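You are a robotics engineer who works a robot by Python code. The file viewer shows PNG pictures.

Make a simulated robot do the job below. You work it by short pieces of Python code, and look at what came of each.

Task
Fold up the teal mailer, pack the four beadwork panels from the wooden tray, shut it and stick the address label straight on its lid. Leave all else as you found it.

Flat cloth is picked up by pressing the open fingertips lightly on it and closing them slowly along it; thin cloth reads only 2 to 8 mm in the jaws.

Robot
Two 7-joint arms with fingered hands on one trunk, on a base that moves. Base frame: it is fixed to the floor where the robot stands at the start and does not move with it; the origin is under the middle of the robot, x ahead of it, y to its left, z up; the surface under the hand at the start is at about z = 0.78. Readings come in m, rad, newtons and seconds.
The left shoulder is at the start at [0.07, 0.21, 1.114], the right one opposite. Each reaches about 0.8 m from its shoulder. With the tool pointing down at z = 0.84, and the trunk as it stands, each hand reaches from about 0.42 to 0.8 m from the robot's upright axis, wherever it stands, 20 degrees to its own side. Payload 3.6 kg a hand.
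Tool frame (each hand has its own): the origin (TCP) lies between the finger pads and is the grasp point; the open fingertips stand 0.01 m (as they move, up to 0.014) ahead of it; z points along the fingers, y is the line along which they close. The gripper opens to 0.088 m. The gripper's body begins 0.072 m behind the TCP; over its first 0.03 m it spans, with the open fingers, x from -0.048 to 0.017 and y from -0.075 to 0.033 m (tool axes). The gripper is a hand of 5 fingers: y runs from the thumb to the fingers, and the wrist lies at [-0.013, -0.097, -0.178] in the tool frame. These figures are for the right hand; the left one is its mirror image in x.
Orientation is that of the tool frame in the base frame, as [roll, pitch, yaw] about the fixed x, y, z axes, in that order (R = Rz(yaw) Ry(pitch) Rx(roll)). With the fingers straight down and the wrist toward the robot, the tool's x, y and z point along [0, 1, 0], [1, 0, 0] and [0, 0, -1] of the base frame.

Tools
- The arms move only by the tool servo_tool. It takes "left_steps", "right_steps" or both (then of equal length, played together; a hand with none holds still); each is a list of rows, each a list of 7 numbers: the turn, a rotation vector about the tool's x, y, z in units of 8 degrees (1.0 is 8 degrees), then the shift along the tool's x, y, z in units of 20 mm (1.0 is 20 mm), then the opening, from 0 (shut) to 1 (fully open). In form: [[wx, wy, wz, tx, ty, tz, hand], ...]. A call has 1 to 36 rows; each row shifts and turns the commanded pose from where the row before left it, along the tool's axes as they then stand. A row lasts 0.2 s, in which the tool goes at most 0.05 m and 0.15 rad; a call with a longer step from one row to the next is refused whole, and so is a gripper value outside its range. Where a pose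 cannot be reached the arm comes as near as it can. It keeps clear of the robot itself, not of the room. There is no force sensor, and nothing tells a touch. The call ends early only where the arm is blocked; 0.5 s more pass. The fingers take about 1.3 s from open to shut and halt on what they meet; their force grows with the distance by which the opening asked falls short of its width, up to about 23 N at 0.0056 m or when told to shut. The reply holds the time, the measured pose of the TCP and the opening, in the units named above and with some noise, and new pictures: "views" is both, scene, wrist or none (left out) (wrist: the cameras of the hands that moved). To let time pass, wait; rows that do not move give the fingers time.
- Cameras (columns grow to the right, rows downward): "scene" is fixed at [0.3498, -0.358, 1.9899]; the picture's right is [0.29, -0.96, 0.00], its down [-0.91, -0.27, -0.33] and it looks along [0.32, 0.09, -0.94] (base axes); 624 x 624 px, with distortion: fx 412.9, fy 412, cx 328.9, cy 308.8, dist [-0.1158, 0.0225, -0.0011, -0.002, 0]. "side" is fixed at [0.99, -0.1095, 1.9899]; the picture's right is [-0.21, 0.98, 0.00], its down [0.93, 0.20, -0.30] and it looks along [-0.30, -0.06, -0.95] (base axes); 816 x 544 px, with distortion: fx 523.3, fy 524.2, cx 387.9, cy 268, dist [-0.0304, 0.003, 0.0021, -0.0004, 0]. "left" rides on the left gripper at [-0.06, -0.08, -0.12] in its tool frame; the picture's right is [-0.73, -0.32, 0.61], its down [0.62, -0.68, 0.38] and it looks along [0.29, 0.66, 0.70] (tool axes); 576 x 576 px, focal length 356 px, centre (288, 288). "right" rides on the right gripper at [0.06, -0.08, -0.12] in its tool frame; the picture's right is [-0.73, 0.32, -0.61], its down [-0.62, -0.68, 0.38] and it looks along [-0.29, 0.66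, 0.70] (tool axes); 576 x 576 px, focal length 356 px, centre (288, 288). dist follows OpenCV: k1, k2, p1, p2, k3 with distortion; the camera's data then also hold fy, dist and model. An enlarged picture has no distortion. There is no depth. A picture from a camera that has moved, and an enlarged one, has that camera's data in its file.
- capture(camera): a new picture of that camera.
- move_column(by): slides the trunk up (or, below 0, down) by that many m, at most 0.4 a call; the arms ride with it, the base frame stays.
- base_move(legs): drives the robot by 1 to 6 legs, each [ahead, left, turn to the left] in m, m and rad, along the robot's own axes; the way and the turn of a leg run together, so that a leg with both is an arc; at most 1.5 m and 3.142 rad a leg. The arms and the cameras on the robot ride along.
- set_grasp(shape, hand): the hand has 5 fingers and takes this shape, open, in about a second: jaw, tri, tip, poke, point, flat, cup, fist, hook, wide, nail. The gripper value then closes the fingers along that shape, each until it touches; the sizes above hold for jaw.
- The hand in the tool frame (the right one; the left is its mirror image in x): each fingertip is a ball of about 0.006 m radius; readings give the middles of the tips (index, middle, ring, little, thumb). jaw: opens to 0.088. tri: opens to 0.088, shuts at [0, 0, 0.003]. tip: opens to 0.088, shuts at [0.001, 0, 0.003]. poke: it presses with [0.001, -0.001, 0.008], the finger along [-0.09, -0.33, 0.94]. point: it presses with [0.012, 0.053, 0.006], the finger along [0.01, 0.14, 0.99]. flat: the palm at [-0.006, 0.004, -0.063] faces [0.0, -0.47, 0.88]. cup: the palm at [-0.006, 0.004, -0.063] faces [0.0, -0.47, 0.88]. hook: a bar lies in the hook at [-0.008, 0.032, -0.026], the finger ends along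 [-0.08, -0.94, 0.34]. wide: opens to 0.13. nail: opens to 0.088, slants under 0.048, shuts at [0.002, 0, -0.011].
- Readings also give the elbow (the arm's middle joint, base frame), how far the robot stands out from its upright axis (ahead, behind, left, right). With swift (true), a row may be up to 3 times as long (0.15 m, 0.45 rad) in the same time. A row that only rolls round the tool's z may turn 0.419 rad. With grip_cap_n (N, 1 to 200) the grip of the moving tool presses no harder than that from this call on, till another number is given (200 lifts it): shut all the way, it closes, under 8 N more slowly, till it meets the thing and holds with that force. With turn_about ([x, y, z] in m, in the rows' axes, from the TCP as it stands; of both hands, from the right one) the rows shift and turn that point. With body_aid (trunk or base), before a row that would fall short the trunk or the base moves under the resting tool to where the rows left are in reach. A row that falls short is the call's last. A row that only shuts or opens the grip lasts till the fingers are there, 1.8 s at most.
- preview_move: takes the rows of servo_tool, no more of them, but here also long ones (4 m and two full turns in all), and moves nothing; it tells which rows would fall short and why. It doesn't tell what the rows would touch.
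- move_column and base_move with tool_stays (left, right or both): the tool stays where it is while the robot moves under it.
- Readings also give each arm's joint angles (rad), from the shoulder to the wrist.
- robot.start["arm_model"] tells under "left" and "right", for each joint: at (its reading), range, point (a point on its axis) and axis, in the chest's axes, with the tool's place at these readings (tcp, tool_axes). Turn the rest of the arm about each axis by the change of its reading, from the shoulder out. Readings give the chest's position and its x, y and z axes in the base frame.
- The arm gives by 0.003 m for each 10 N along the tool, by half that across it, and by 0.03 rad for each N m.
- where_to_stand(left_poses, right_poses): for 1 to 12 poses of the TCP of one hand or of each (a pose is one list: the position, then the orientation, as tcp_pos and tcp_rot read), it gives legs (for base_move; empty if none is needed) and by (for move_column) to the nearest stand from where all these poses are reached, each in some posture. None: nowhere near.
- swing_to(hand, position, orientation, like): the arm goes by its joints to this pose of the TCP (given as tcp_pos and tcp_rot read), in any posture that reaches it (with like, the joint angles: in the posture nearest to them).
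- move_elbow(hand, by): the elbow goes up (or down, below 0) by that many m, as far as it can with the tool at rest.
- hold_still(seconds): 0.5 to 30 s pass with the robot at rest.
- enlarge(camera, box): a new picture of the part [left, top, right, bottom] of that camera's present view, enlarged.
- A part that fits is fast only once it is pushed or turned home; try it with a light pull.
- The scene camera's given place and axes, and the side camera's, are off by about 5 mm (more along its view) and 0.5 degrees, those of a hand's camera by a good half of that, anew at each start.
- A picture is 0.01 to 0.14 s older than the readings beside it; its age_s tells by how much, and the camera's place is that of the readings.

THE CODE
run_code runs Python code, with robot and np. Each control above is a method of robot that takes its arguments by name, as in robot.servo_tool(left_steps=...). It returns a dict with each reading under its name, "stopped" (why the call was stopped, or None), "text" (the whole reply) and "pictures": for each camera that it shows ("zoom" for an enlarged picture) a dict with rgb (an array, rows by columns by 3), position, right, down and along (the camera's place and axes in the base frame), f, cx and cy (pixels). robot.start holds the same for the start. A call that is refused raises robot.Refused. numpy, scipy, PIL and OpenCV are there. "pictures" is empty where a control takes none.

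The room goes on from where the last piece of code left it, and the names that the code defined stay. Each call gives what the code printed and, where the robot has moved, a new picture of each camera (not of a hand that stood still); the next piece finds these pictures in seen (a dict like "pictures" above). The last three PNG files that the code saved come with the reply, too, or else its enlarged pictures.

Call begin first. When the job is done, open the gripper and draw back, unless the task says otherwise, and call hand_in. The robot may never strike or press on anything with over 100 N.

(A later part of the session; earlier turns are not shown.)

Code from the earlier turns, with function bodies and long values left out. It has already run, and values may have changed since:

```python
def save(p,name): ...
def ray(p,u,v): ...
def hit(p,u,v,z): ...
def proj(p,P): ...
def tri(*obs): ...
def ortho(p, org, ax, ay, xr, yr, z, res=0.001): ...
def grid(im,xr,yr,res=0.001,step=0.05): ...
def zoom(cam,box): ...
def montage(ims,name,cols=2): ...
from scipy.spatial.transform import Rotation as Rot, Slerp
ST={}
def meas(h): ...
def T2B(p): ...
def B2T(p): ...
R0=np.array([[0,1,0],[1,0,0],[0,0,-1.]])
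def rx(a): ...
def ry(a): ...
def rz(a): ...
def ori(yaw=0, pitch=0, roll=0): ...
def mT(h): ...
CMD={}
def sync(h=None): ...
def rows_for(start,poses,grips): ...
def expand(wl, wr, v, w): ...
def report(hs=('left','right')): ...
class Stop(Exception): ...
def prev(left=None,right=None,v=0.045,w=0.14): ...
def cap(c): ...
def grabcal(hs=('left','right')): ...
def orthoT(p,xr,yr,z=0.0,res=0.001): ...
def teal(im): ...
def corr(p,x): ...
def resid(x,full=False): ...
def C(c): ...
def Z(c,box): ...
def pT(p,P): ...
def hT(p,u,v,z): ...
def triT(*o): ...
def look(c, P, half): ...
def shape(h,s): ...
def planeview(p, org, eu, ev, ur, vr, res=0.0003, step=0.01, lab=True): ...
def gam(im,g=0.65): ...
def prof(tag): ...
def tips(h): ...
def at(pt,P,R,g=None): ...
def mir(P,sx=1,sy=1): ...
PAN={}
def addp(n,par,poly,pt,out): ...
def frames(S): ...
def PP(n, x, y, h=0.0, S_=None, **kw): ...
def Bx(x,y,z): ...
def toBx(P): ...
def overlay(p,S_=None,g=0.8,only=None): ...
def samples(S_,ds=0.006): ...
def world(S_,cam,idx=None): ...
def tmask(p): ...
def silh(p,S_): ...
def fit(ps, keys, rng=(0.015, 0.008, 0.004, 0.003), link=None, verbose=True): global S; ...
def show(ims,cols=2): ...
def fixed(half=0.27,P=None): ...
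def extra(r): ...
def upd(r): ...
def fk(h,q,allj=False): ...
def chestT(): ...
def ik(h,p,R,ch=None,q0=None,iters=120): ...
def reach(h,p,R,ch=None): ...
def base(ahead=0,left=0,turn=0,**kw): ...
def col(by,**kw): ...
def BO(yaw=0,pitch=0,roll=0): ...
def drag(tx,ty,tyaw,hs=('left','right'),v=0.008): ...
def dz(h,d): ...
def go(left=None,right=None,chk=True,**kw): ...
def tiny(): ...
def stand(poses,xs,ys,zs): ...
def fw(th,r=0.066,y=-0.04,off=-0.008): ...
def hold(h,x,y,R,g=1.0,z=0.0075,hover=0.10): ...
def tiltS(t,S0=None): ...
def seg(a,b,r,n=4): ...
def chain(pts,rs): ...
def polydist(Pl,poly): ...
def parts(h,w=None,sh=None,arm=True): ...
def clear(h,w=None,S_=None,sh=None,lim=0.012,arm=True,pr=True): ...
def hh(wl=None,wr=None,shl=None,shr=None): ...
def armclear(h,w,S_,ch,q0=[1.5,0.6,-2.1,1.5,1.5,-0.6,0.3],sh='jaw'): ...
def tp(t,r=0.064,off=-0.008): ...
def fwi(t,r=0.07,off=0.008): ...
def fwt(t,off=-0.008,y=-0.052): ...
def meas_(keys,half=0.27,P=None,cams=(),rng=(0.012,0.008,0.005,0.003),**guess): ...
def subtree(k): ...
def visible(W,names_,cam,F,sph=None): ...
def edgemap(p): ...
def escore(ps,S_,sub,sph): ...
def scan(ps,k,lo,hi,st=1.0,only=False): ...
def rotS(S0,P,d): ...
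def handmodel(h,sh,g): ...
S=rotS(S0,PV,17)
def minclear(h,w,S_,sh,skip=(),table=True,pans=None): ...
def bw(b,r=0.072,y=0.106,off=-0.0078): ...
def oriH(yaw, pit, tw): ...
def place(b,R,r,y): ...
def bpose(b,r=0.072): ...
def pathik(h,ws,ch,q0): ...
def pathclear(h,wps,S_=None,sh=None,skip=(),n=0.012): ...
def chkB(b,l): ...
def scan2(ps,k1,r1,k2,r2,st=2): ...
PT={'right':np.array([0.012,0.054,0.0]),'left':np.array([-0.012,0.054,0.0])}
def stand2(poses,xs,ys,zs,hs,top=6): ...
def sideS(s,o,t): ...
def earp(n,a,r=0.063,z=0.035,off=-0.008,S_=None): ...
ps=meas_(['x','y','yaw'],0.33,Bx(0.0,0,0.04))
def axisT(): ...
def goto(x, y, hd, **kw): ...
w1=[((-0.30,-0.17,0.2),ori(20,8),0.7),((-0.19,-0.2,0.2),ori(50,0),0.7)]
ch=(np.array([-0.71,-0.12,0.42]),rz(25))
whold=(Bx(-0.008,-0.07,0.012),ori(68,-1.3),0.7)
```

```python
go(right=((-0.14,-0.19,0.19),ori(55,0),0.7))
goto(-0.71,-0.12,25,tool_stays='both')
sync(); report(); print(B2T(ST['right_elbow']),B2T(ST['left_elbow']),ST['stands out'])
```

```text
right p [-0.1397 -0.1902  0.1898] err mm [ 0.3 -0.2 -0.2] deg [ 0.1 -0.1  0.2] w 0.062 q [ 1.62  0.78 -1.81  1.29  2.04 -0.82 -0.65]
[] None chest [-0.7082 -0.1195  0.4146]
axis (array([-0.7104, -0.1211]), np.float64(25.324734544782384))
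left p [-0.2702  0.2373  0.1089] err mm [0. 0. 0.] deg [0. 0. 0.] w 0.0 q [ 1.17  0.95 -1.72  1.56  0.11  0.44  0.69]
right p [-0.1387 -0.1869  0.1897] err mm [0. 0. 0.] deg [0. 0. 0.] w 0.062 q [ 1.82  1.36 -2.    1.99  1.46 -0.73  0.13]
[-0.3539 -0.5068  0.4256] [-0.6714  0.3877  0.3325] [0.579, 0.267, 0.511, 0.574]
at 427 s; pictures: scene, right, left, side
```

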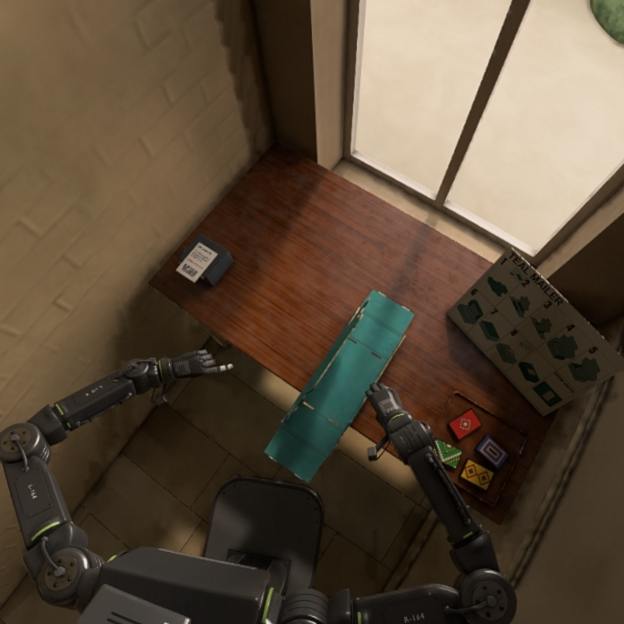

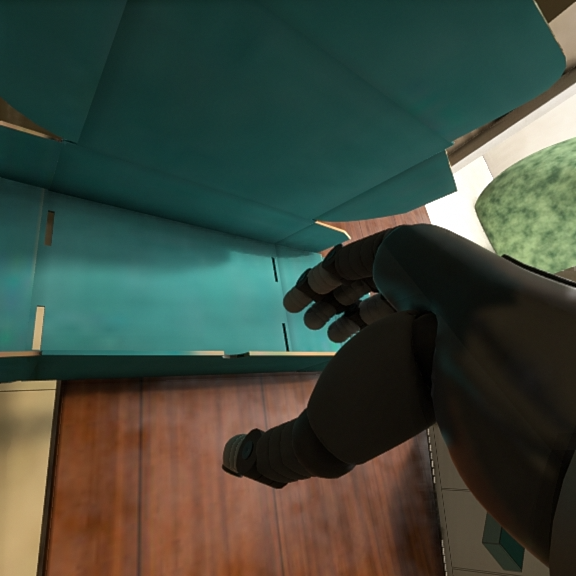

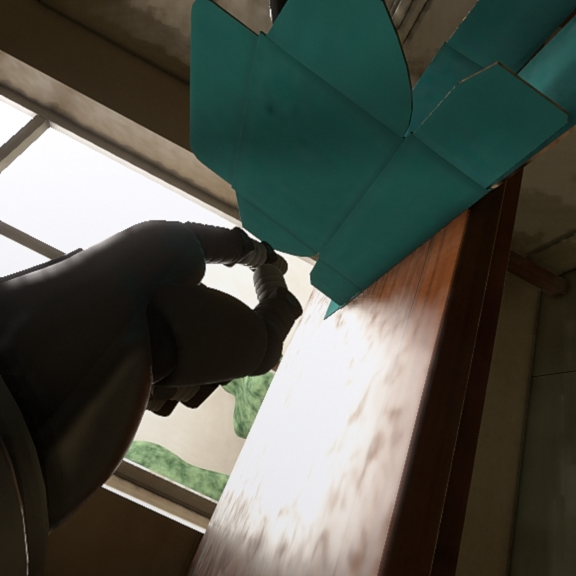

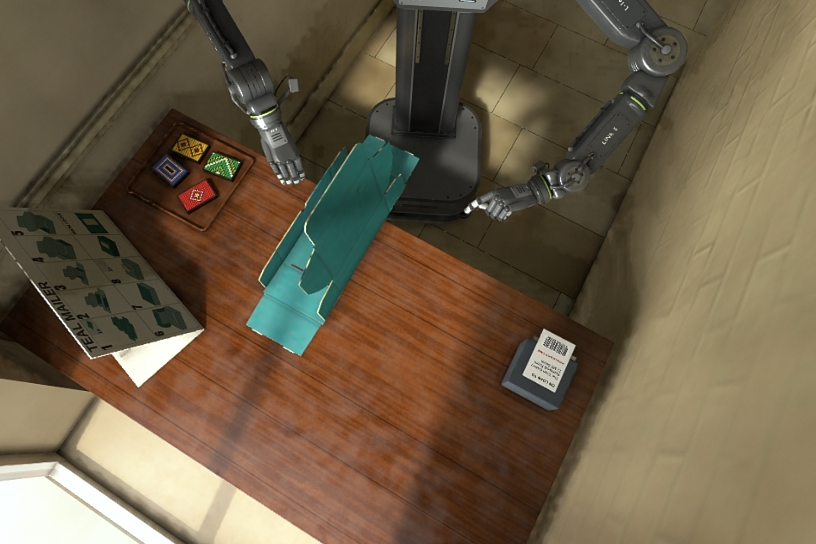

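```python
whold=(Bx(-0.002,-0.07,0.012),ori(68,-1.3),1.0)
clear('right',whold,arm=True,lim=0.03)
wp=[(whold[0]+[0,-0.03,0.14],whold[1],1.0),(whold[0]+[0,0,0.09],),(whold[0]+[0,0,0.018],)]
pathclear('right',wp); prev(right=wp)
print(PT,{n:np.round(PAN[n]['poly'][:,:2],4).tolist() for n in ['dL','eBL','eFL','oL','iL','tuck']})
def peg(P,yaw,pit=28,roll=0): return at(PT['left'],P,ori(yaw,pit,roll),1.0)
for b in (99,85,72):
    S_={**S,'B':b,'lid':0 if b<99 else 2}
    w=peg(PP('dL',0.25,0.155,0.008,S_=S_),20,30); print(b,w[0]); clear('left',w,S_,lim=0.02); r=reach('left',w[0],w[1]); print(np.round(r[0],2),r[1:3])
```

```text
right f0/base:-1 f1/base:-1 f0/table:2 f1/table:2 f2/base:2 th/base:2 f2/table:5 th/table:5 f2/oR:9 f3/base:13 f3/oR:13 f1/oR:20 f0/B:22 palm/F:26
right min clear 5.7 mm f0 lid at 18 / 24
every row is in reach
right fingertips at the last pose, as now bent (base frame): [[0.647, -0.321, 0.807], [0.658, -0.329, 0.807], [0.669, -0.338, 0.81], [0.678, -0.346, 0.821], [0.604, -0.381, 0.808]]
{'right': array([0.012, 0.054, 0.   ]), 'left': array([-0.012,  0.054,  0.   ])} {'dL': [[0.167, 0.1125], [0.169, 0.126], [0.175, 0.139], [0.185, 0.152], [0.2, 0.165], [0.218, 0.177], [0.234, 0.186], [0.292, 0.186], [0.318, 0.1125]], 'eBL': [[0.085, 0.1205], [0.085, 0.194], [0.089, 0.198], [0.147, 0.198], [0.16, 0.174], [0.163, 0.1205]], 'eFL': [[-0.085, 0.1205], [-0.085, 0.194], [-0.089, 0.198], [-0.147, 0.198], [-0.16, 0.174], [-0.163, 0.1205]], 'oL': [[0.0835, 0.124], [0.0835, 0.2065], [-0.0835, 0.2065], [-0.0835, 0.124]], 'iL': [[0.079, 0.2135], [0.076, 0.2945], [0.058, 0.2945], [0.057, 0.2975], [0.029, 0.2975], [0.028, 0.2945], [-0.028, 0.2945], [-0.029, 0.2975], [-0.057, 0.2975], [-0.058, 0.2945], [-0.076, 0.2945], [-0.079, 0.2135]], 'tuck': [[0.324, 0.1075], [0.381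, 0.1075], [0.391, 0.105], [0.398, 0.098], [0.401, 0.0875], [0.401, -0.0875], [0.398, -0.098], [0.391, -0.105], [0.381, -0.1075], [0.324, -0.1075]]}
99 [-0.301  -0.0291  0.1389]
left f0/dL:-1 f1/dL:4 th/dL:9 f2/dL:14
[-0.08 -0.18 -0.93  2.03 -0.93 -1.18  0.66] (np.float64(1.8439222891942015e-06), np.float64(0.22175527318076688))
85 [-0.3015  0.0147  0.1431]
left f0/dL:0 f1/dL:4 th/dL:12 f2/dL:13
[-0.07 -0.11 -0.83  2.12 -0.8  -1.16  0.58] (np.float64(2.073402253363059e-06), np.float64(0.250298536424266))
72 [-0.3019  0.0525  0.1372]
left f0/dL:0 f1/dL:4 f2/dL:11 th/dL:13
[-0.06 -0.04 -0.74  2.16 -0.69 -1.13  0.55] (np.float64(1.508917146957648e-06), np.float64(0.2803900110981359))
at 427 s; pictures: scene, side
```

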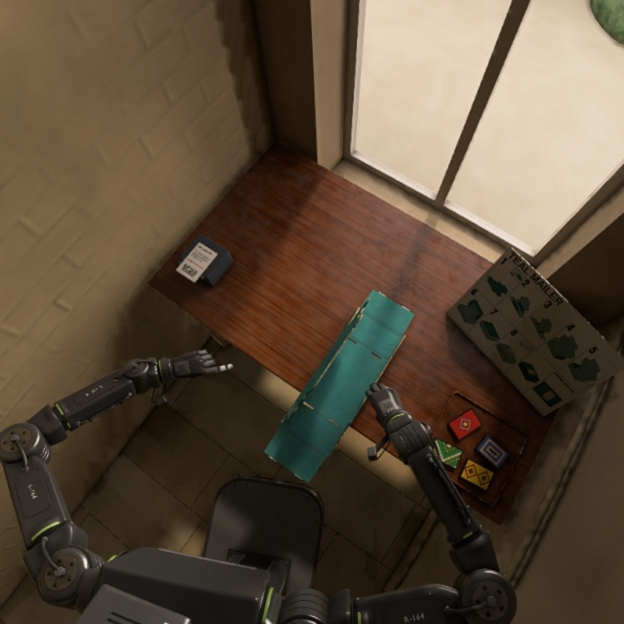

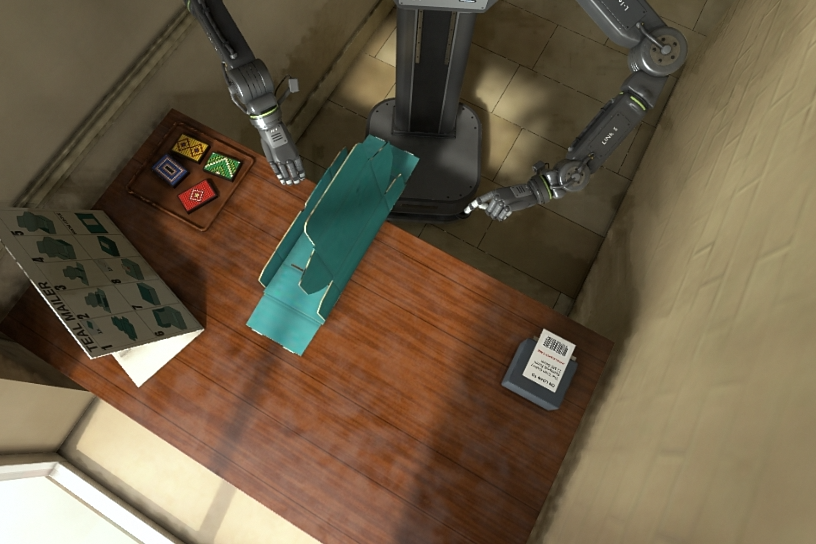

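```python
whold=(Bx(-0.004,-0.066,0.012),ori(68,-1.3),1.0)
wp=[(whold[0]+[0,-0.04,0.14],whold[1],1.0),(whold[0]+[0,-0.016,0.10],),(whold[0]+[0,-0.008,0.05],),(whold[0]+[0,0,0.018],)]
pathclear('right',wp)
go(right=wp,v=0.02); sync('right')
go(right=[(whold[0]+[0,0,0.018],whold[1]),(whold[0]+[0,0,-0.007],)],v=0.005)
print(tips('right'))
ps=meas_(['x','y','yaw'],0.3,Bx(0.0,0,0.04))
show([overlay(p) for p in ps])
```

```text
right min clear 16.7 mm f0 base at 24 / 24
right p [-0.0321 -0.0695  0.0291] err mm [-0.6  1.  -0.9] deg [-0.  -0.1  0.1] w 0.0851 q [ 1.3   0.67 -1.8   1.    2.03 -0.57 -0.7 ]
right p [-0.0312 -0.0704  0.0115] err mm [0.3 0.1 6.5] deg [ 0.9 -0.8 -0. ] w 0.0835 q [ 1.23  0.64 -1.74  0.93  2.06 -0.56 -0.78]
[[-0.0178 -0.0239  0.009 ]
 [-0.0047 -0.0276  0.0084]
 [ 0.0095 -0.0327  0.0117]
 [ 0.0196 -0.0399  0.0273]
 [-0.0505 -0.1174  0.0109]]
{'x': -0.0973, 'y': -0.0673, 'yaw': 90.7} n 663 med mm 0.80
at 432 s; pictures: scene, right, side, v043.png
```

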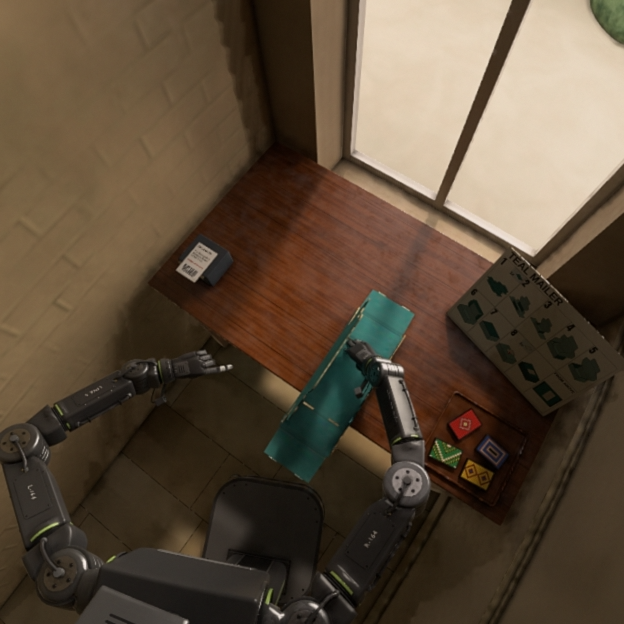

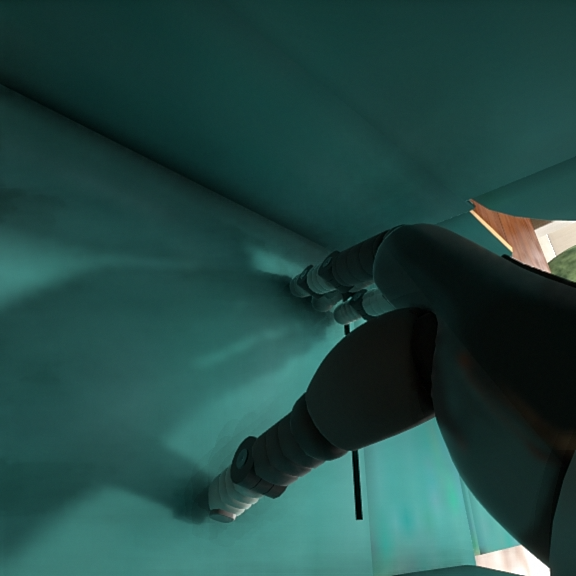

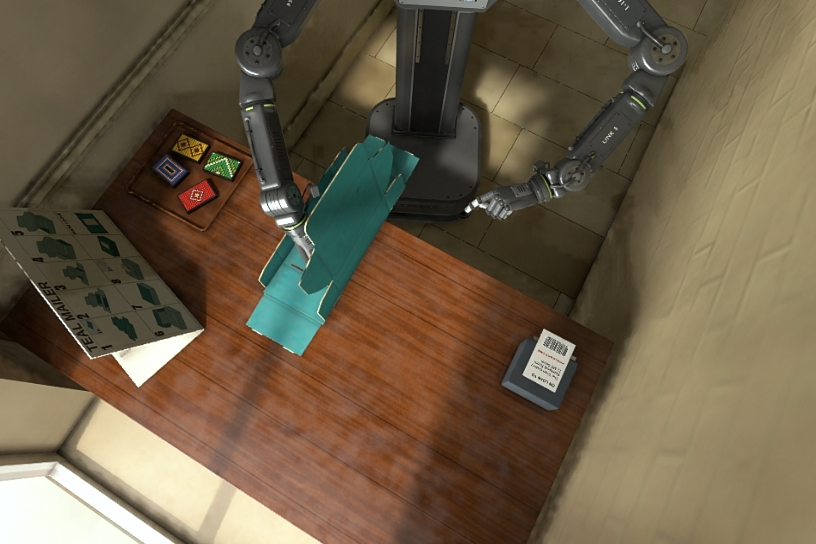

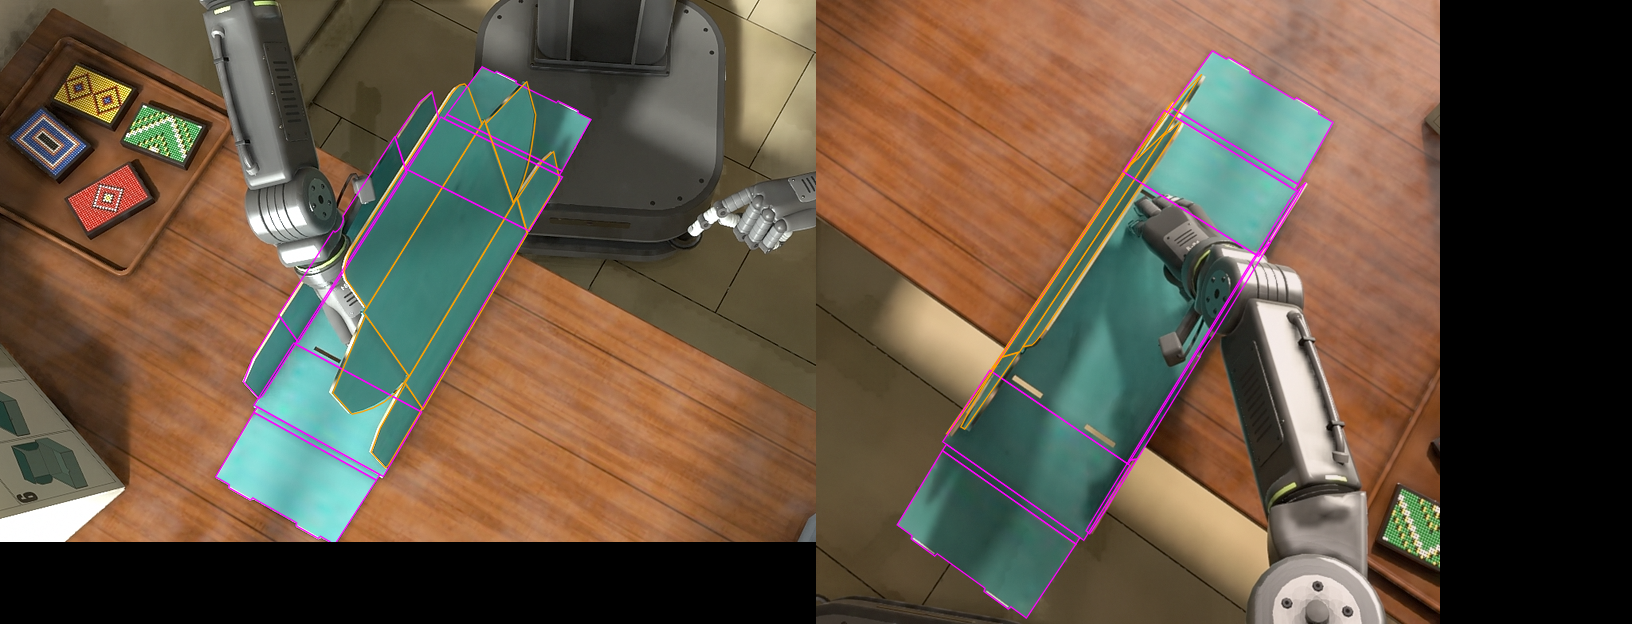

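```python
print(mT('left')[0],Rot.from_matrix(mT('left')[1]@R0.T).as_euler('xyz',degrees=True))
def dpose(b,off=0.008,r=0.165):
    return peg(PP('dL',0.26,r,off,S_={**S,'B':b,'lid':0}),8,25)
p0=dpose(99,0.03)
wp=[peg((-0.34,0.16,0.17),-25,25),peg((-0.34,0.03,0.17),0,25),(p0[0]+[-0.06,0,0],p0[1]),p0]
pathclear('left',wp); prev(left=wp+[dpose(85),dpose(72)])
for w in wp: 
    clear('left',w,lim=0.04); hh(w,None)
```

```text
[-0.2703  0.2367  0.1093] [ 24.1671 -33.8318 -58.5343]
left min clear 12.0 mm f0 dL at 36 / 36
every row is in reach
left fingertips at the last pose, as now bent (base frame): [[0.439, -0.163, 0.953], [0.369, -0.132, 0.971], [0.367, -0.118, 0.973], [0.367, -0.108, 0.977], [0.405, -0.16, 0.962]]
left 
hands [(334, 'f0', 'cam'), (357, 'th', 'cam'), (368, 'f0', 'palm')]
left 
hands [(242, 'f0', 'cam'), (264, 'th', 'cam'), (283, 'f0', 'fore')]
left f0/dL:39
hands [(191, 'f0', 'cam'), (215, 'th', 'cam'), (217, 'f0', 'fore')]
left f0/dL:12 f1/dL:12 f2/dL:14 f3/dL:22 th/dL:23 palm/dL:32
hands [(138, 'f0', 'cam'), (160, 'th', 'cam'), (177, 'f0', 'fore')]
at 432 s; pictures: scene, side
```

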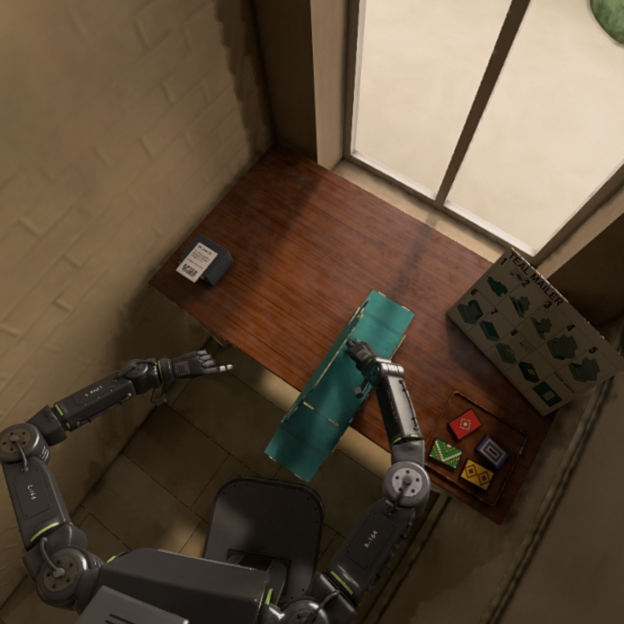

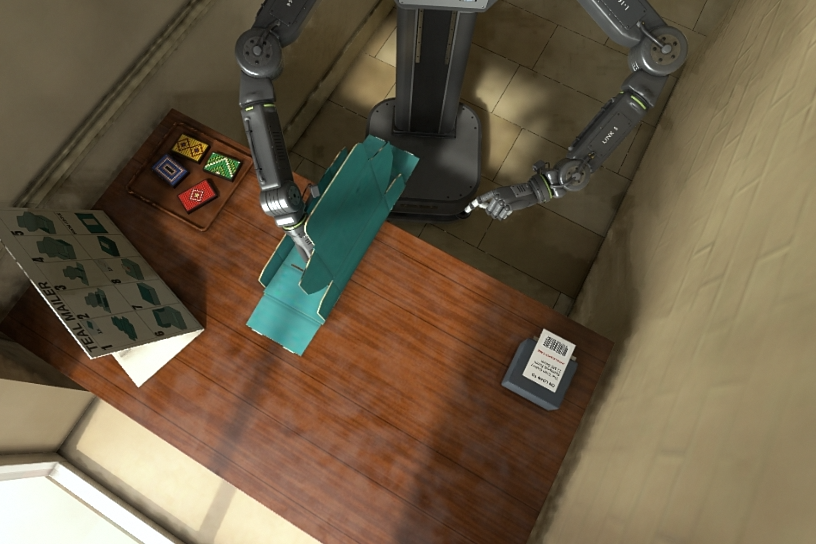

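```python
go(left=wp,v=0.03); sync('left')
go(left=[dpose(99,0.012),dpose(90),dpose(83),dpose(76)],v=0.01)
ps=meas_(['x','y','yaw'],0.3,Bx(0.03,0,0.1),B=78,lid=0); scan2(ps,'B',(70,92),'lid',(-6,6)) if False else None
scan(ps,'B',68,95); ims=[overlay(p) for p in ps]
go(left=[dpose(90),dpose(99,0.015)],v=0.012); robot.hold_still(seconds=1)
ps=meas_(['x','y','yaw'],0.3,Bx(0.03,0,0.1),B=88); scan(ps,'B',70,102); scan(ps,'lid',-5,8)
show(ims+[overlay(p) for p in ps])
```

```text
left p [-0.3115 -0.0416  0.149 ] err mm [ 1.2 -1.4 -1.3] deg [-0.   0.2  0.1] w 0.0 q [ 0.14 -0.02 -1.01  2.15 -0.56 -1.37  0.61]
left p [-0.3157  0.0546  0.1557] err mm [-1.9  1.8  1.9] deg [ 0.4 -0.3  0.1] w 0.0 q [ 0.14  0.18 -0.78  2.29 -0.31 -1.31  0.51]
{'x': -0.0965, 'y': -0.0622, 'yaw': 91.4} n 502 med mm 1.74
B=77.0(0.21/0.11) left p [-0.3138 -0.0226  0.1538] err mm [-1.3 -0.1  1.2] deg [ 0.4 -0.2  0.1] w 0.0 q [ 0.12  0.01 -0.96  2.2  -0.53 -1.36  0.56]
{'x': -0.0971, 'y': -0.0666, 'yaw': 90.6} n 375 med mm 1.25
B=79.0(0.24/0.16) lid=-2.0(0.22/0.15)
at 443 s; pictures: scene, left, side, v044.png
```

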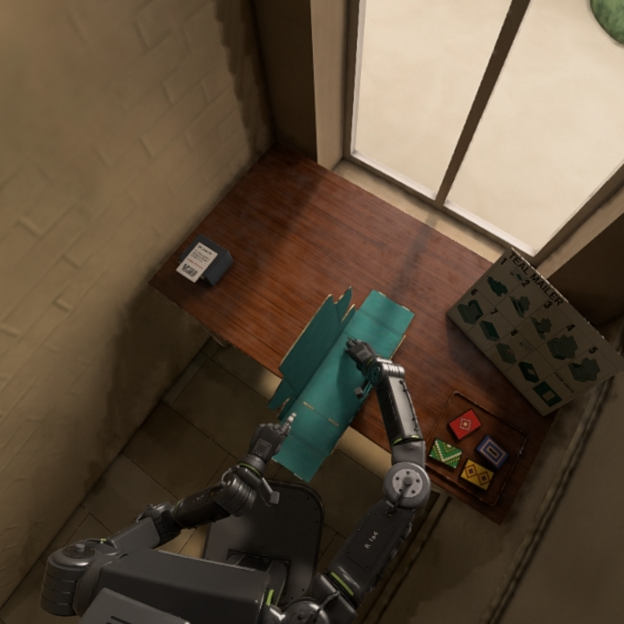

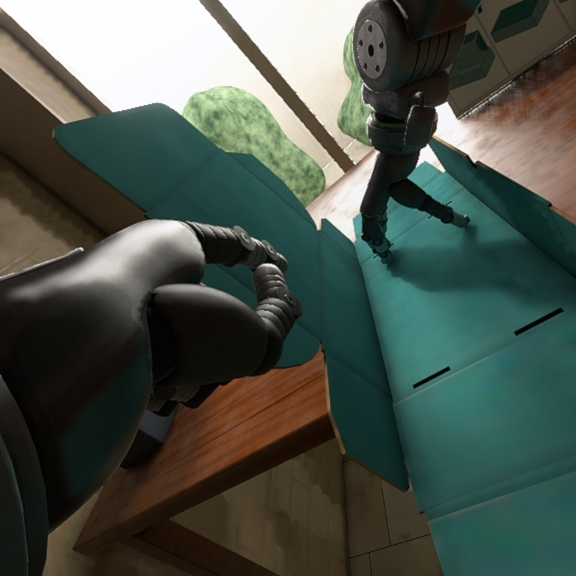

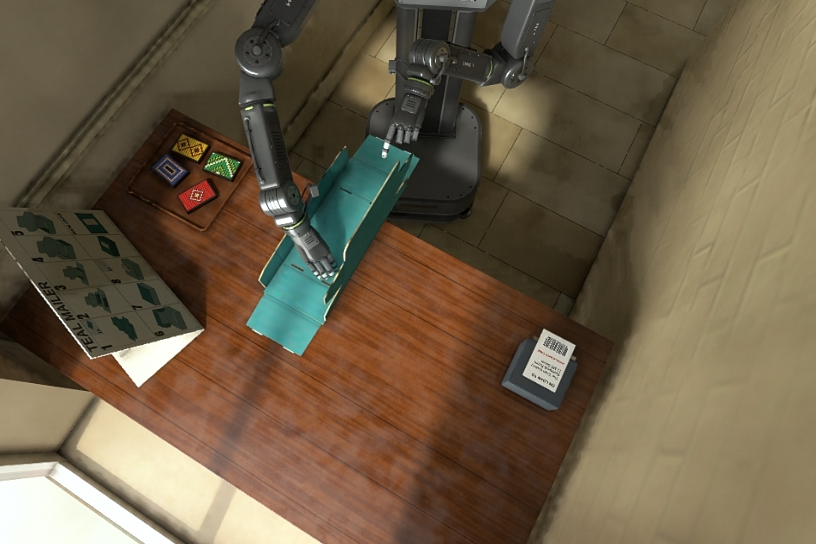

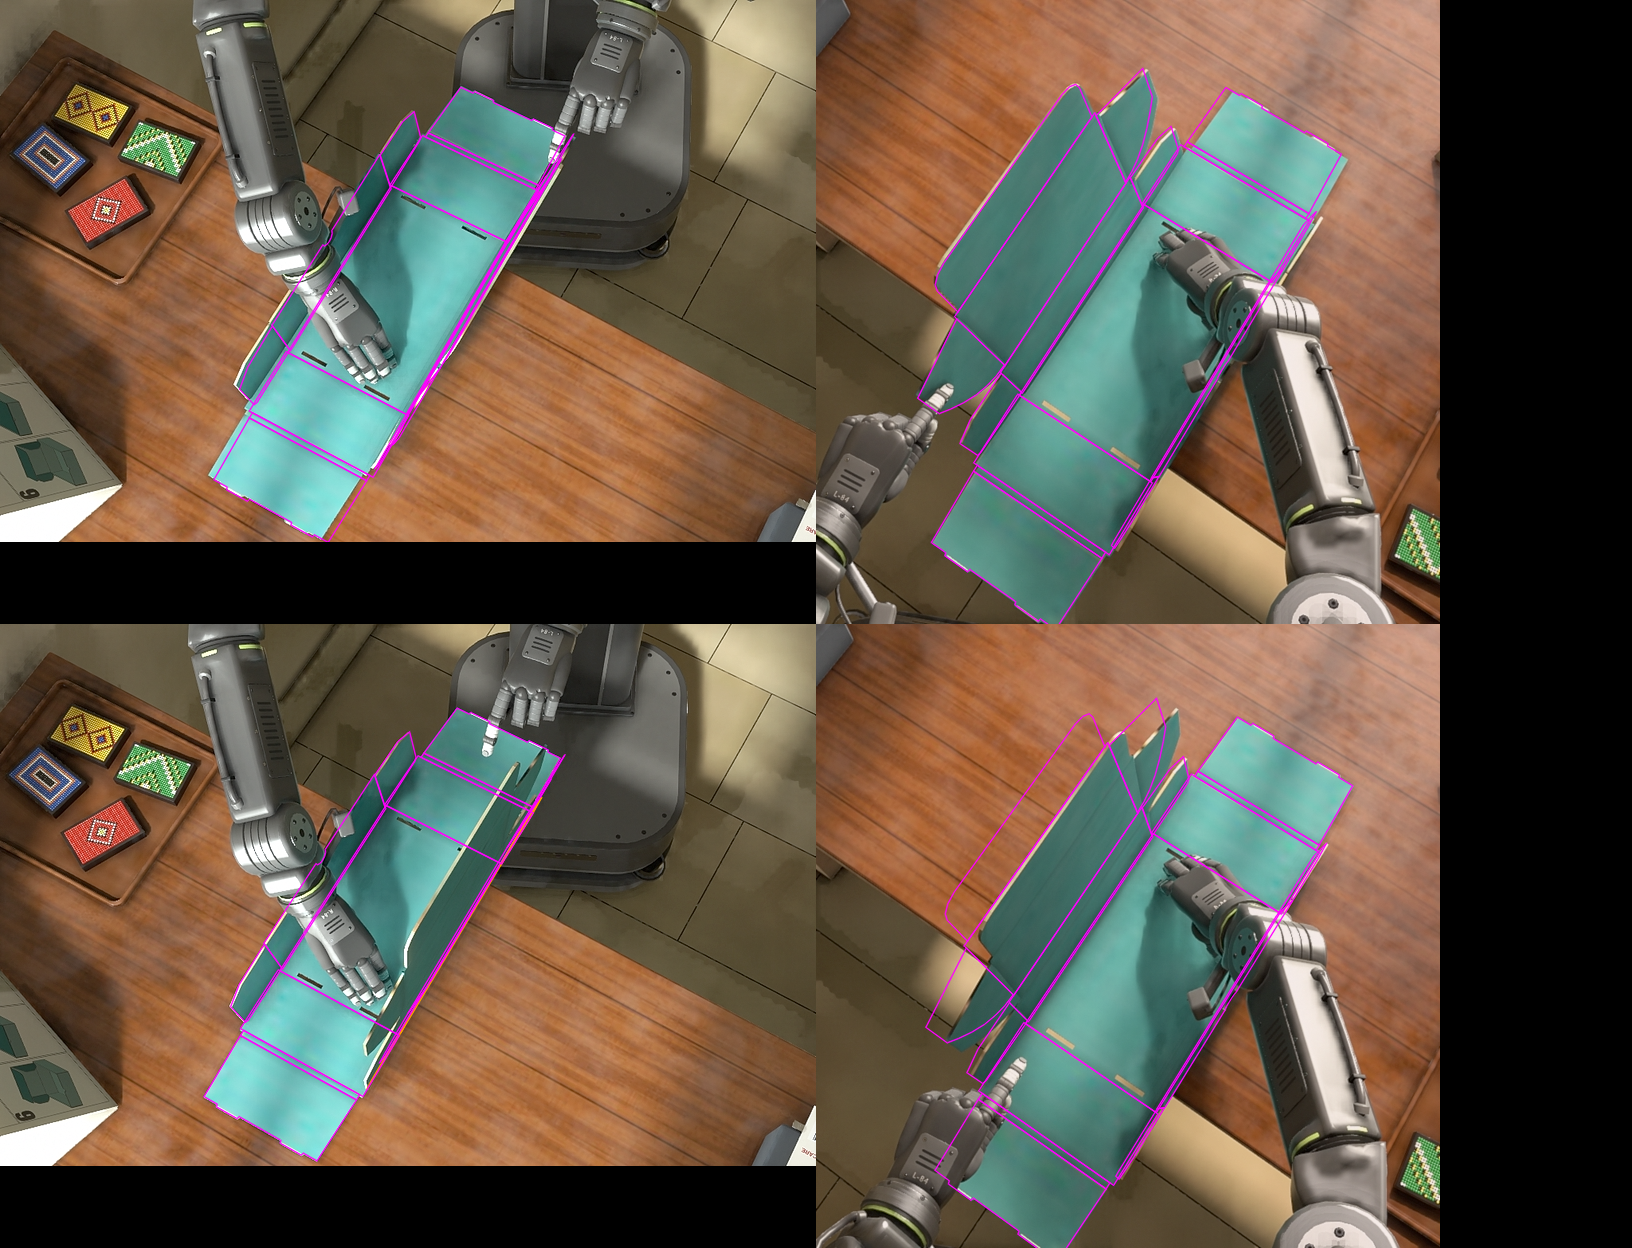

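```python
S.update(x=-0.0973,y=-0.0673,yaw=90.7,lid=0)
pl=C('left')
A,sc=scan([ps[1]],'B',78,98,0.5); print(np.round(sc,2))
A,sc=scan([pl],'B',78,98,0.5); print(np.round(sc,2))
show([overlay(p) for p in ps+[pl]])
```

```text
B=97.5(0.33/0.15) [0.14 0.16 0.15 0.12 0.12 0.12 0.12 0.12 0.13 0.14 0.16 0.21 0.23 0.23 0.19 0.17 0.16 0.15 0.15 0.13 0.12 0.12 0.12 0.12 0.12 0.13 0.13 0.14 0.14 0.15 0.16
 0.16 0.17 0.15 0.15 0.16 0.2  0.25 0.3  0.33 0.24]
B=84.0(0.22/0.13) [0.13 0.13 0.13 0.13 0.13 0.14 0.14 0.15 0.16 0.17 0.19 0.22 0.22 0.19 0.17 0.17 0.16 0.15 0.15 0.15 0.15 0.14 0.14 0.15 0.14 0.13 0.12 0.11 0.11 0.11 0.1
 0.1  0.1  0.1  0.1  0.1  0.09 0.09 0.09 0.1  0.11]
at 443 s; pictures: v045.png
```

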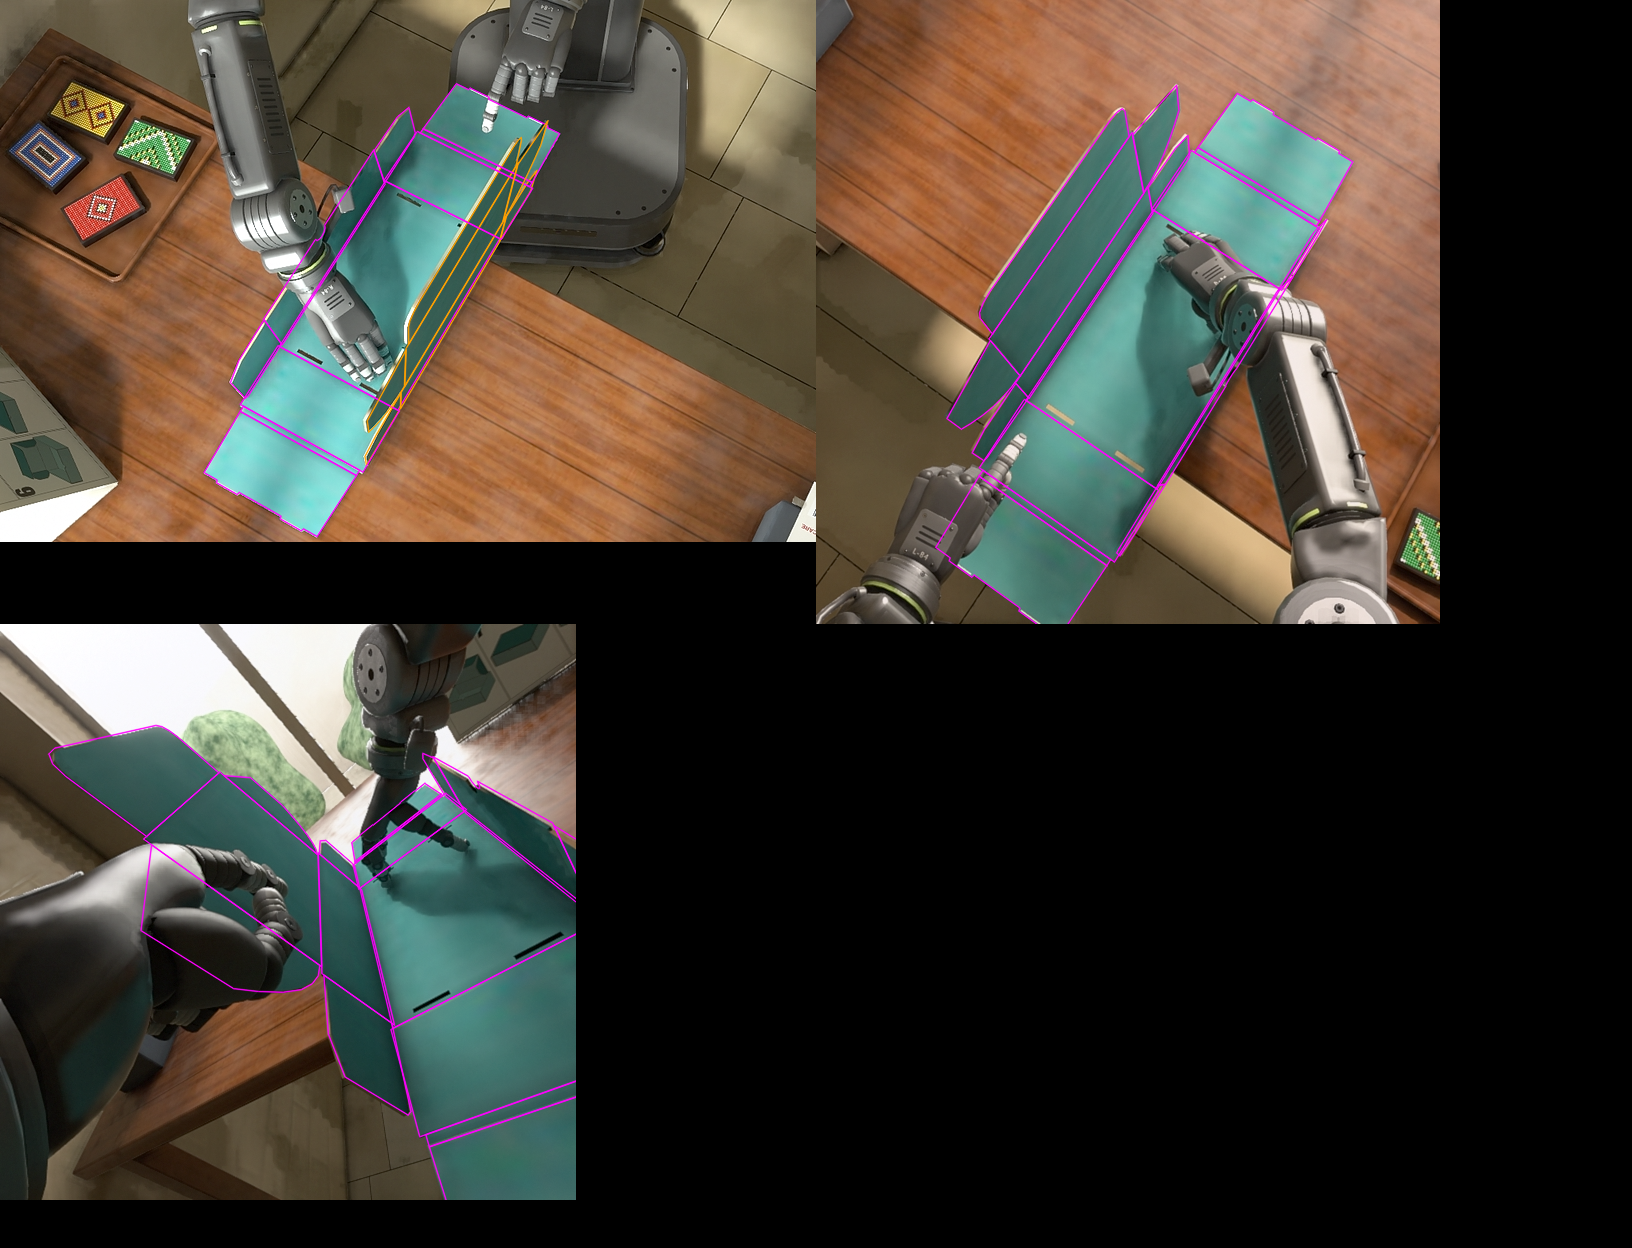

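```python
S.update(B=84,lid=0,eBL=0,eFL=0)
def earB(a,off=-0.008,r=0.062,z=0.036):
    yw=np.interp(a,[0,45,90,135],[-35,-30,-15,0]); return peg(earp('eBL',a,r,z,off),yw,26)
def earF(a,off=-0.008,r=0.062,z=0.036):
    yw=np.interp(a,[0,45,90,135],[0,0,-5,-15]); return peg(earp('eFL',a,r,z,off),yw,26)
for a in (0,20,45,70,90,110,125,132):
    w=earB(a); r=reach('left',w[0],w[1]); print(a,np.round(w[0],3),'m %.2f e %.3f'%(r[2],r[1]),end=' '); clear('left',w,{**S,'eBL':a},lim=0.012)
for a in (0,20,45,70,90,110,125,132):
    w=earF(a); r=reach('left',w[0],w[1]); print(a,np.round(w[0],3),'m %.2f e %.3f'%(r[2],r[1]),end=' '); clear('left',w,{**S,'eBL':90,'eFL':a},lim=0.012)
hh(earB(132),None); hh(earF(132),None); hh(earF(0),None)
```

```text
0 [-0.314  0.061  0.013] m 0.71 e 0.000 left f0/eBL:0
20 [-0.314  0.038  0.015] m 0.68 e 0.000 left f0/eBL:0
45 [-0.304  0.013  0.018] m 0.68 e 0.000 left f0/eBL:0
70 [-0.288 -0.01   0.019] m 0.69 e 0.000 left f0/eBL:0
90 [-0.27  -0.021  0.02 ] m 0.65 e 0.000 left f0/eBL:0
110 [-0.251 -0.025  0.02 ] m 0.55 e 0.000 left f0/eBL:0 palm/dL:8
125 [-0.237 -0.023  0.019] m 0.49 e 0.000 left f0/eBL:0 f3/B:2 f3/eBL:2 palm/dL:3 f3/dL:8 f2/eBL:9 f2/B:12
132 [-0.231 -0.021  0.019] m 0.46 e 0.000 left f3/B:-3 f3/eBL:-3 f0/eBL:0 palm/dL:0 f2/eBL:5 f3/dL:5 f2/B:8
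0 [-0.327 -0.15   0.013] m 0.33 e 0.000 left f0/eFL:-4 th/eFL:6
20 [-0.326 -0.128  0.015] m 0.37 e 0.000 left f0/eFL:0
45 [-0.315 -0.103  0.016] m 0.41 e 0.000 left f0/eFL:0
70 [-0.294 -0.083  0.018] m 0.45 e 0.000 left f0/eFL:0
90 [-0.273 -0.075  0.018] m 0.45 e 0.000 left f0/eFL:0
110 [-0.25  -0.072  0.018] m 0.46 e 0.000 left f0/eFL:0 f3/eBL:9 f2/eBL:10 f1/eBL:12
125 [-0.233 -0.075  0.018] m 0.45 e 0.000 left f3/eBL:-9 f2/eBL:-8 f0/eFL:0 f1/eBL:0 palm/eBL:9
132 [-0.226 -0.077  0.017] m 0.44 e 0.000 left f2/eBL:-8 f3/eBL:-7 f0/eFL:0 f1/eBL:1 palm/eBL:2
hands [(114, 'f0', 'cam'), (124, 'th', 'cam'), (132, 'f0', 'th')]
hands [(82, 'f0', 'cam'), (99, 'th', 'cam'), (103, 'f1', 'cam')]
hands [(160, 'f0', 'cam'), (179, 'th', 'cam'), (185, 'f2', 'cam')]
at 443 s; pictures: none, as the robot has not moved
```

```python
def earB(a,off=-0.008,r=0.062,z=0.036):
    yw=np.interp(a,[0,45,90,135],[-35,-25,-5,18]); return peg(earp('eBL',a,r,z,off),yw,26)
def earF(a,off=-0.008,r=0.062,z=0.036):
    yw=np.interp(a,[0,45,90,135],[10,3,-3,-12]); return peg(earp('eFL',a,r,z,off),yw,26)
for a in (0,110,125,132):
    w=earB(a); r=reach('left',w[0],w[1]); print(a,np.round(w[0],3),'m %.2f e %.3f'%(r[2],r[1]),end=' '); clear('left',w,{**S,'eBL':a,'eFL':90},lim=0.012)
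for a in (0,20,90,110,125,132):
    w=earF(a); r=reach('left',w[0],w[1]); print(a,np.round(w[0],3),'m %.2f e %.3f'%(r[2],r[1]),end=' '); clear('left',w,{**S,'eFL':a},lim=0.012)
p0=earF(0,-0.022)
wp=[(CMD['left'][0]+[-0.04,-0.03,-0.02],),(p0[0]+[-0.04,0,0.08],p0[1]),(p0[0]+[-0.035,0,0.01],),p0]
pathclear('left',wp); prev(left=wp+[earF(a) for a in (0,45,90,125)])
for w in expand(wp,None,9,9)['left']: hh(w,None)
```

```text
0 [-0.314  0.061  0.013] m 0.71 e 0.000 left f0/eBL:0
110 [-0.254 -0.036  0.02 ] m 0.42 e 0.000 left f0/eBL:0
125 [-0.239 -0.037  0.019] m 0.33 e 0.000 left f0/eBL:0
132 [-0.233 -0.036  0.019] m 0.29 e 0.000 left f0/eBL:0
0 [-0.329 -0.158  0.013] m 0.22 e 0.000 left f0/eFL:-1 th/eFL:9
20 [-0.328 -0.134  0.015] m 0.30 e 0.000 left f0/eFL:0
90 [-0.273 -0.077  0.018] m 0.43 e 0.000 left f0/eFL:0
110 [-0.251 -0.074  0.018] m 0.44 e 0.000 left f0/eFL:0
125 [-0.234 -0.077  0.018] m 0.43 e 0.000 left f0/eFL:0
132 [-0.227 -0.08   0.017] m 0.42 e 0.000 left f0/eFL:0
left min clear 12.5 mm f0 eFL at 26 / 26
left hand would fall short: row 5 (row 5: the arm would meet the robot's body; short by 0.015 m and 0.0 rad; another posture of the arm reaches the last pose; with body_aid the robot looks for a place from which the rows are in reach)
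left fingertips at the last pose, as now bent (base frame): [[0.465, -0.334, 0.822], [0.408, -0.282, 0.839], [0.41, -0.268, 0.841], [0.414, -0.259, 0.845], [0.434, -0.32, 0.83]]
hands [(165, 'f0', 'cam'), (188, 'th', 'cam'), (200, 'f0', 'fore')]
hands [(165, 'f0', 'fore'), (174, 'f0', 'cam'), (176, 'palm', 'fore')]
hands [(189, 'f0', 'cam'), (209, 'f0', 'fore'), (210, 'th', 'cam')]
hands [(164, 'f0', 'cam'), (183, 'th', 'cam'), (191, 'f1', 'cam')]
at 443 s; pictures: scene, side
```

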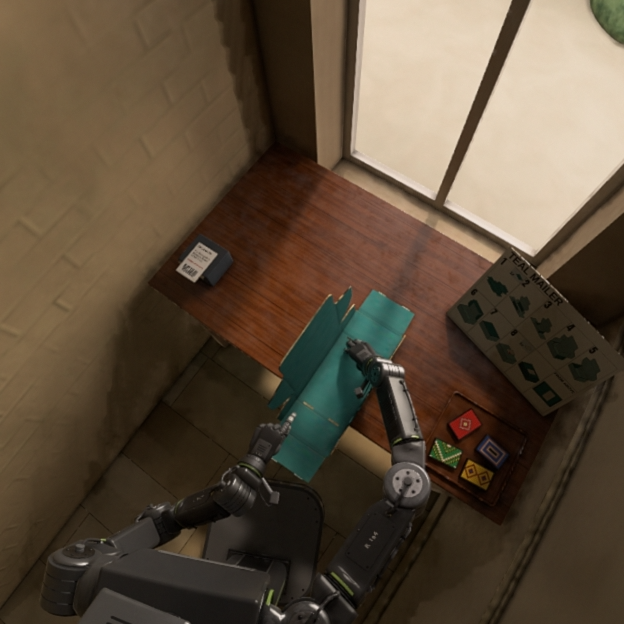

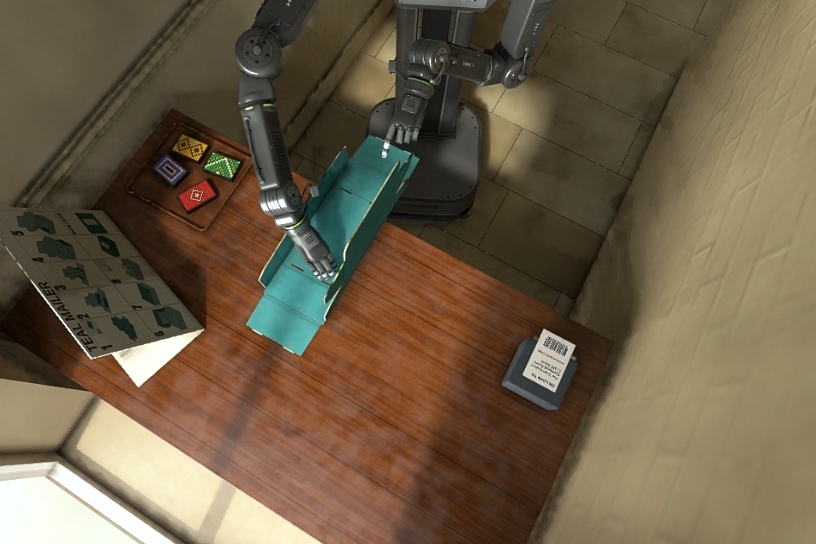

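```python
print(B2T(ST['left_elbow']))
def pv(left=None,right=None):
    if isinstance(left,tuple): left=[left]
    if isinstance(right,tuple): right=[right]
    out=expand(left,right,0.045,0.14)
    if len(next(iter(out.values())))>36: out=expand(left,right,9,9)
    a={h+'_steps':rows_for(CMD[h],[(x[0],x[1]) for x in out[h]],[x[2] for x in out[h]]) for h in out}
    t=robot.preview_move(**a)['text']; t=' '.join(l for l in t.split('\n') if 'fingertips at' not in l); print(len(next(iter(out.values()))),'rows:',t[:230]); return t.startswith('every row')
for pit,y0,z in ((26,5,0.036),(18,5,0.04),(12,0,0.042),(12,-10,0.042)):
    def earF(a,off=-0.008,r=0.062,z=z,pit=pit,y0=y0):
        yw=np.interp(a,[0,45,90,135],[y0,min(y0,0),-5,-12]); return peg(earp('eFL',a,r,z,off),yw,pit)
    p0=earF(0,-0.024)
    wp=[(p0[0]+[-0.0,0.03,0.12],p0[1]),(p0[0]+[0,-0.01,0.09],),(p0[0]+[-0.005,-0.005,0.04],),p0]
    print(pit,y0,z); pathclear('left',wp); pv(left=wp+[earF(a) for a in (0,45,90,125)])
    for a in (0,45,90,125): clear('left',earF(a),{**S,'eFL':a},lim=0.01)
tiny()
```

```text
[-0.6784  0.1018  0.1108]
26 5 0.036
left min clear 13.1 mm f0 eFL at 25 / 25
14 rows: left hand would fall short: row 4, 5 (row 4: the arm would meet the robot's body; short by 0.025 m and 0.0 rad; another posture of the arm reaches the last pose; with body_aid the robot looks for a place from which the rows are in
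left f0/eFL:-3 th/eFL:8
left f0/eFL:0
left f0/eFL:0
left f0/eFL:0
18 5 0.04
left min clear 12.4 mm f0 eFL at 24 / 24
14 rows: left hand would fall short: row 2, 3, 5 (row 2: the arm would meet the robot's body; short by 0.021 m and 0.017 rad; another posture of the arm reaches the last pose; with body_aid the robot looks for a place from which the rows a
left f0/eFL:-3 th/eFL:7
left f0/eFL:0
left f0/eFL:0
left f0/eFL:0
12 0 0.042
left min clear 10.0 mm f1 eFL at 24 / 24
14 rows: left hand would fall short: row 2, 3 (row 2: the arm would meet the robot's body; short by 0.035 m and 0.087 rad; another posture of the arm reaches the last pose; with body_aid the robot looks for a place from which the rows are 
left f0/eFL:-4 th/eFL:4
left f0/eFL:0
left f0/eFL:0
left f0/eFL:0
12 -10 0.042
left min clear 6.4 mm f1 eFL at 23 / 23
13 rows: left hand would fall short: row 2, 3 (row 2: the arm would meet the robot's body; short by 0.02 m and 0.07 rad; another posture of the arm reaches the last pose; with body_aid the robot looks for a place from which the rows are in
left f0/eFL:-6 th/eFL:1
left f0/eFL:0
left f0/eFL:0
left f0/eFL:0
at 443 s; pictures: scene, side, t046.png
```

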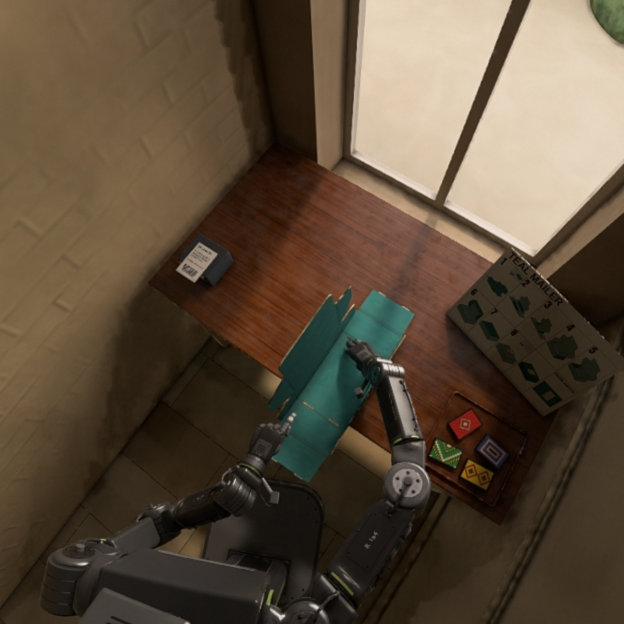

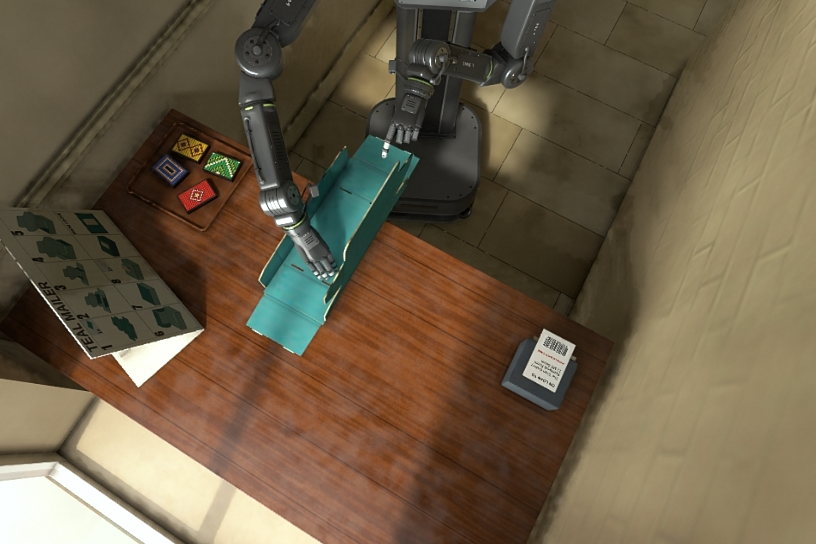

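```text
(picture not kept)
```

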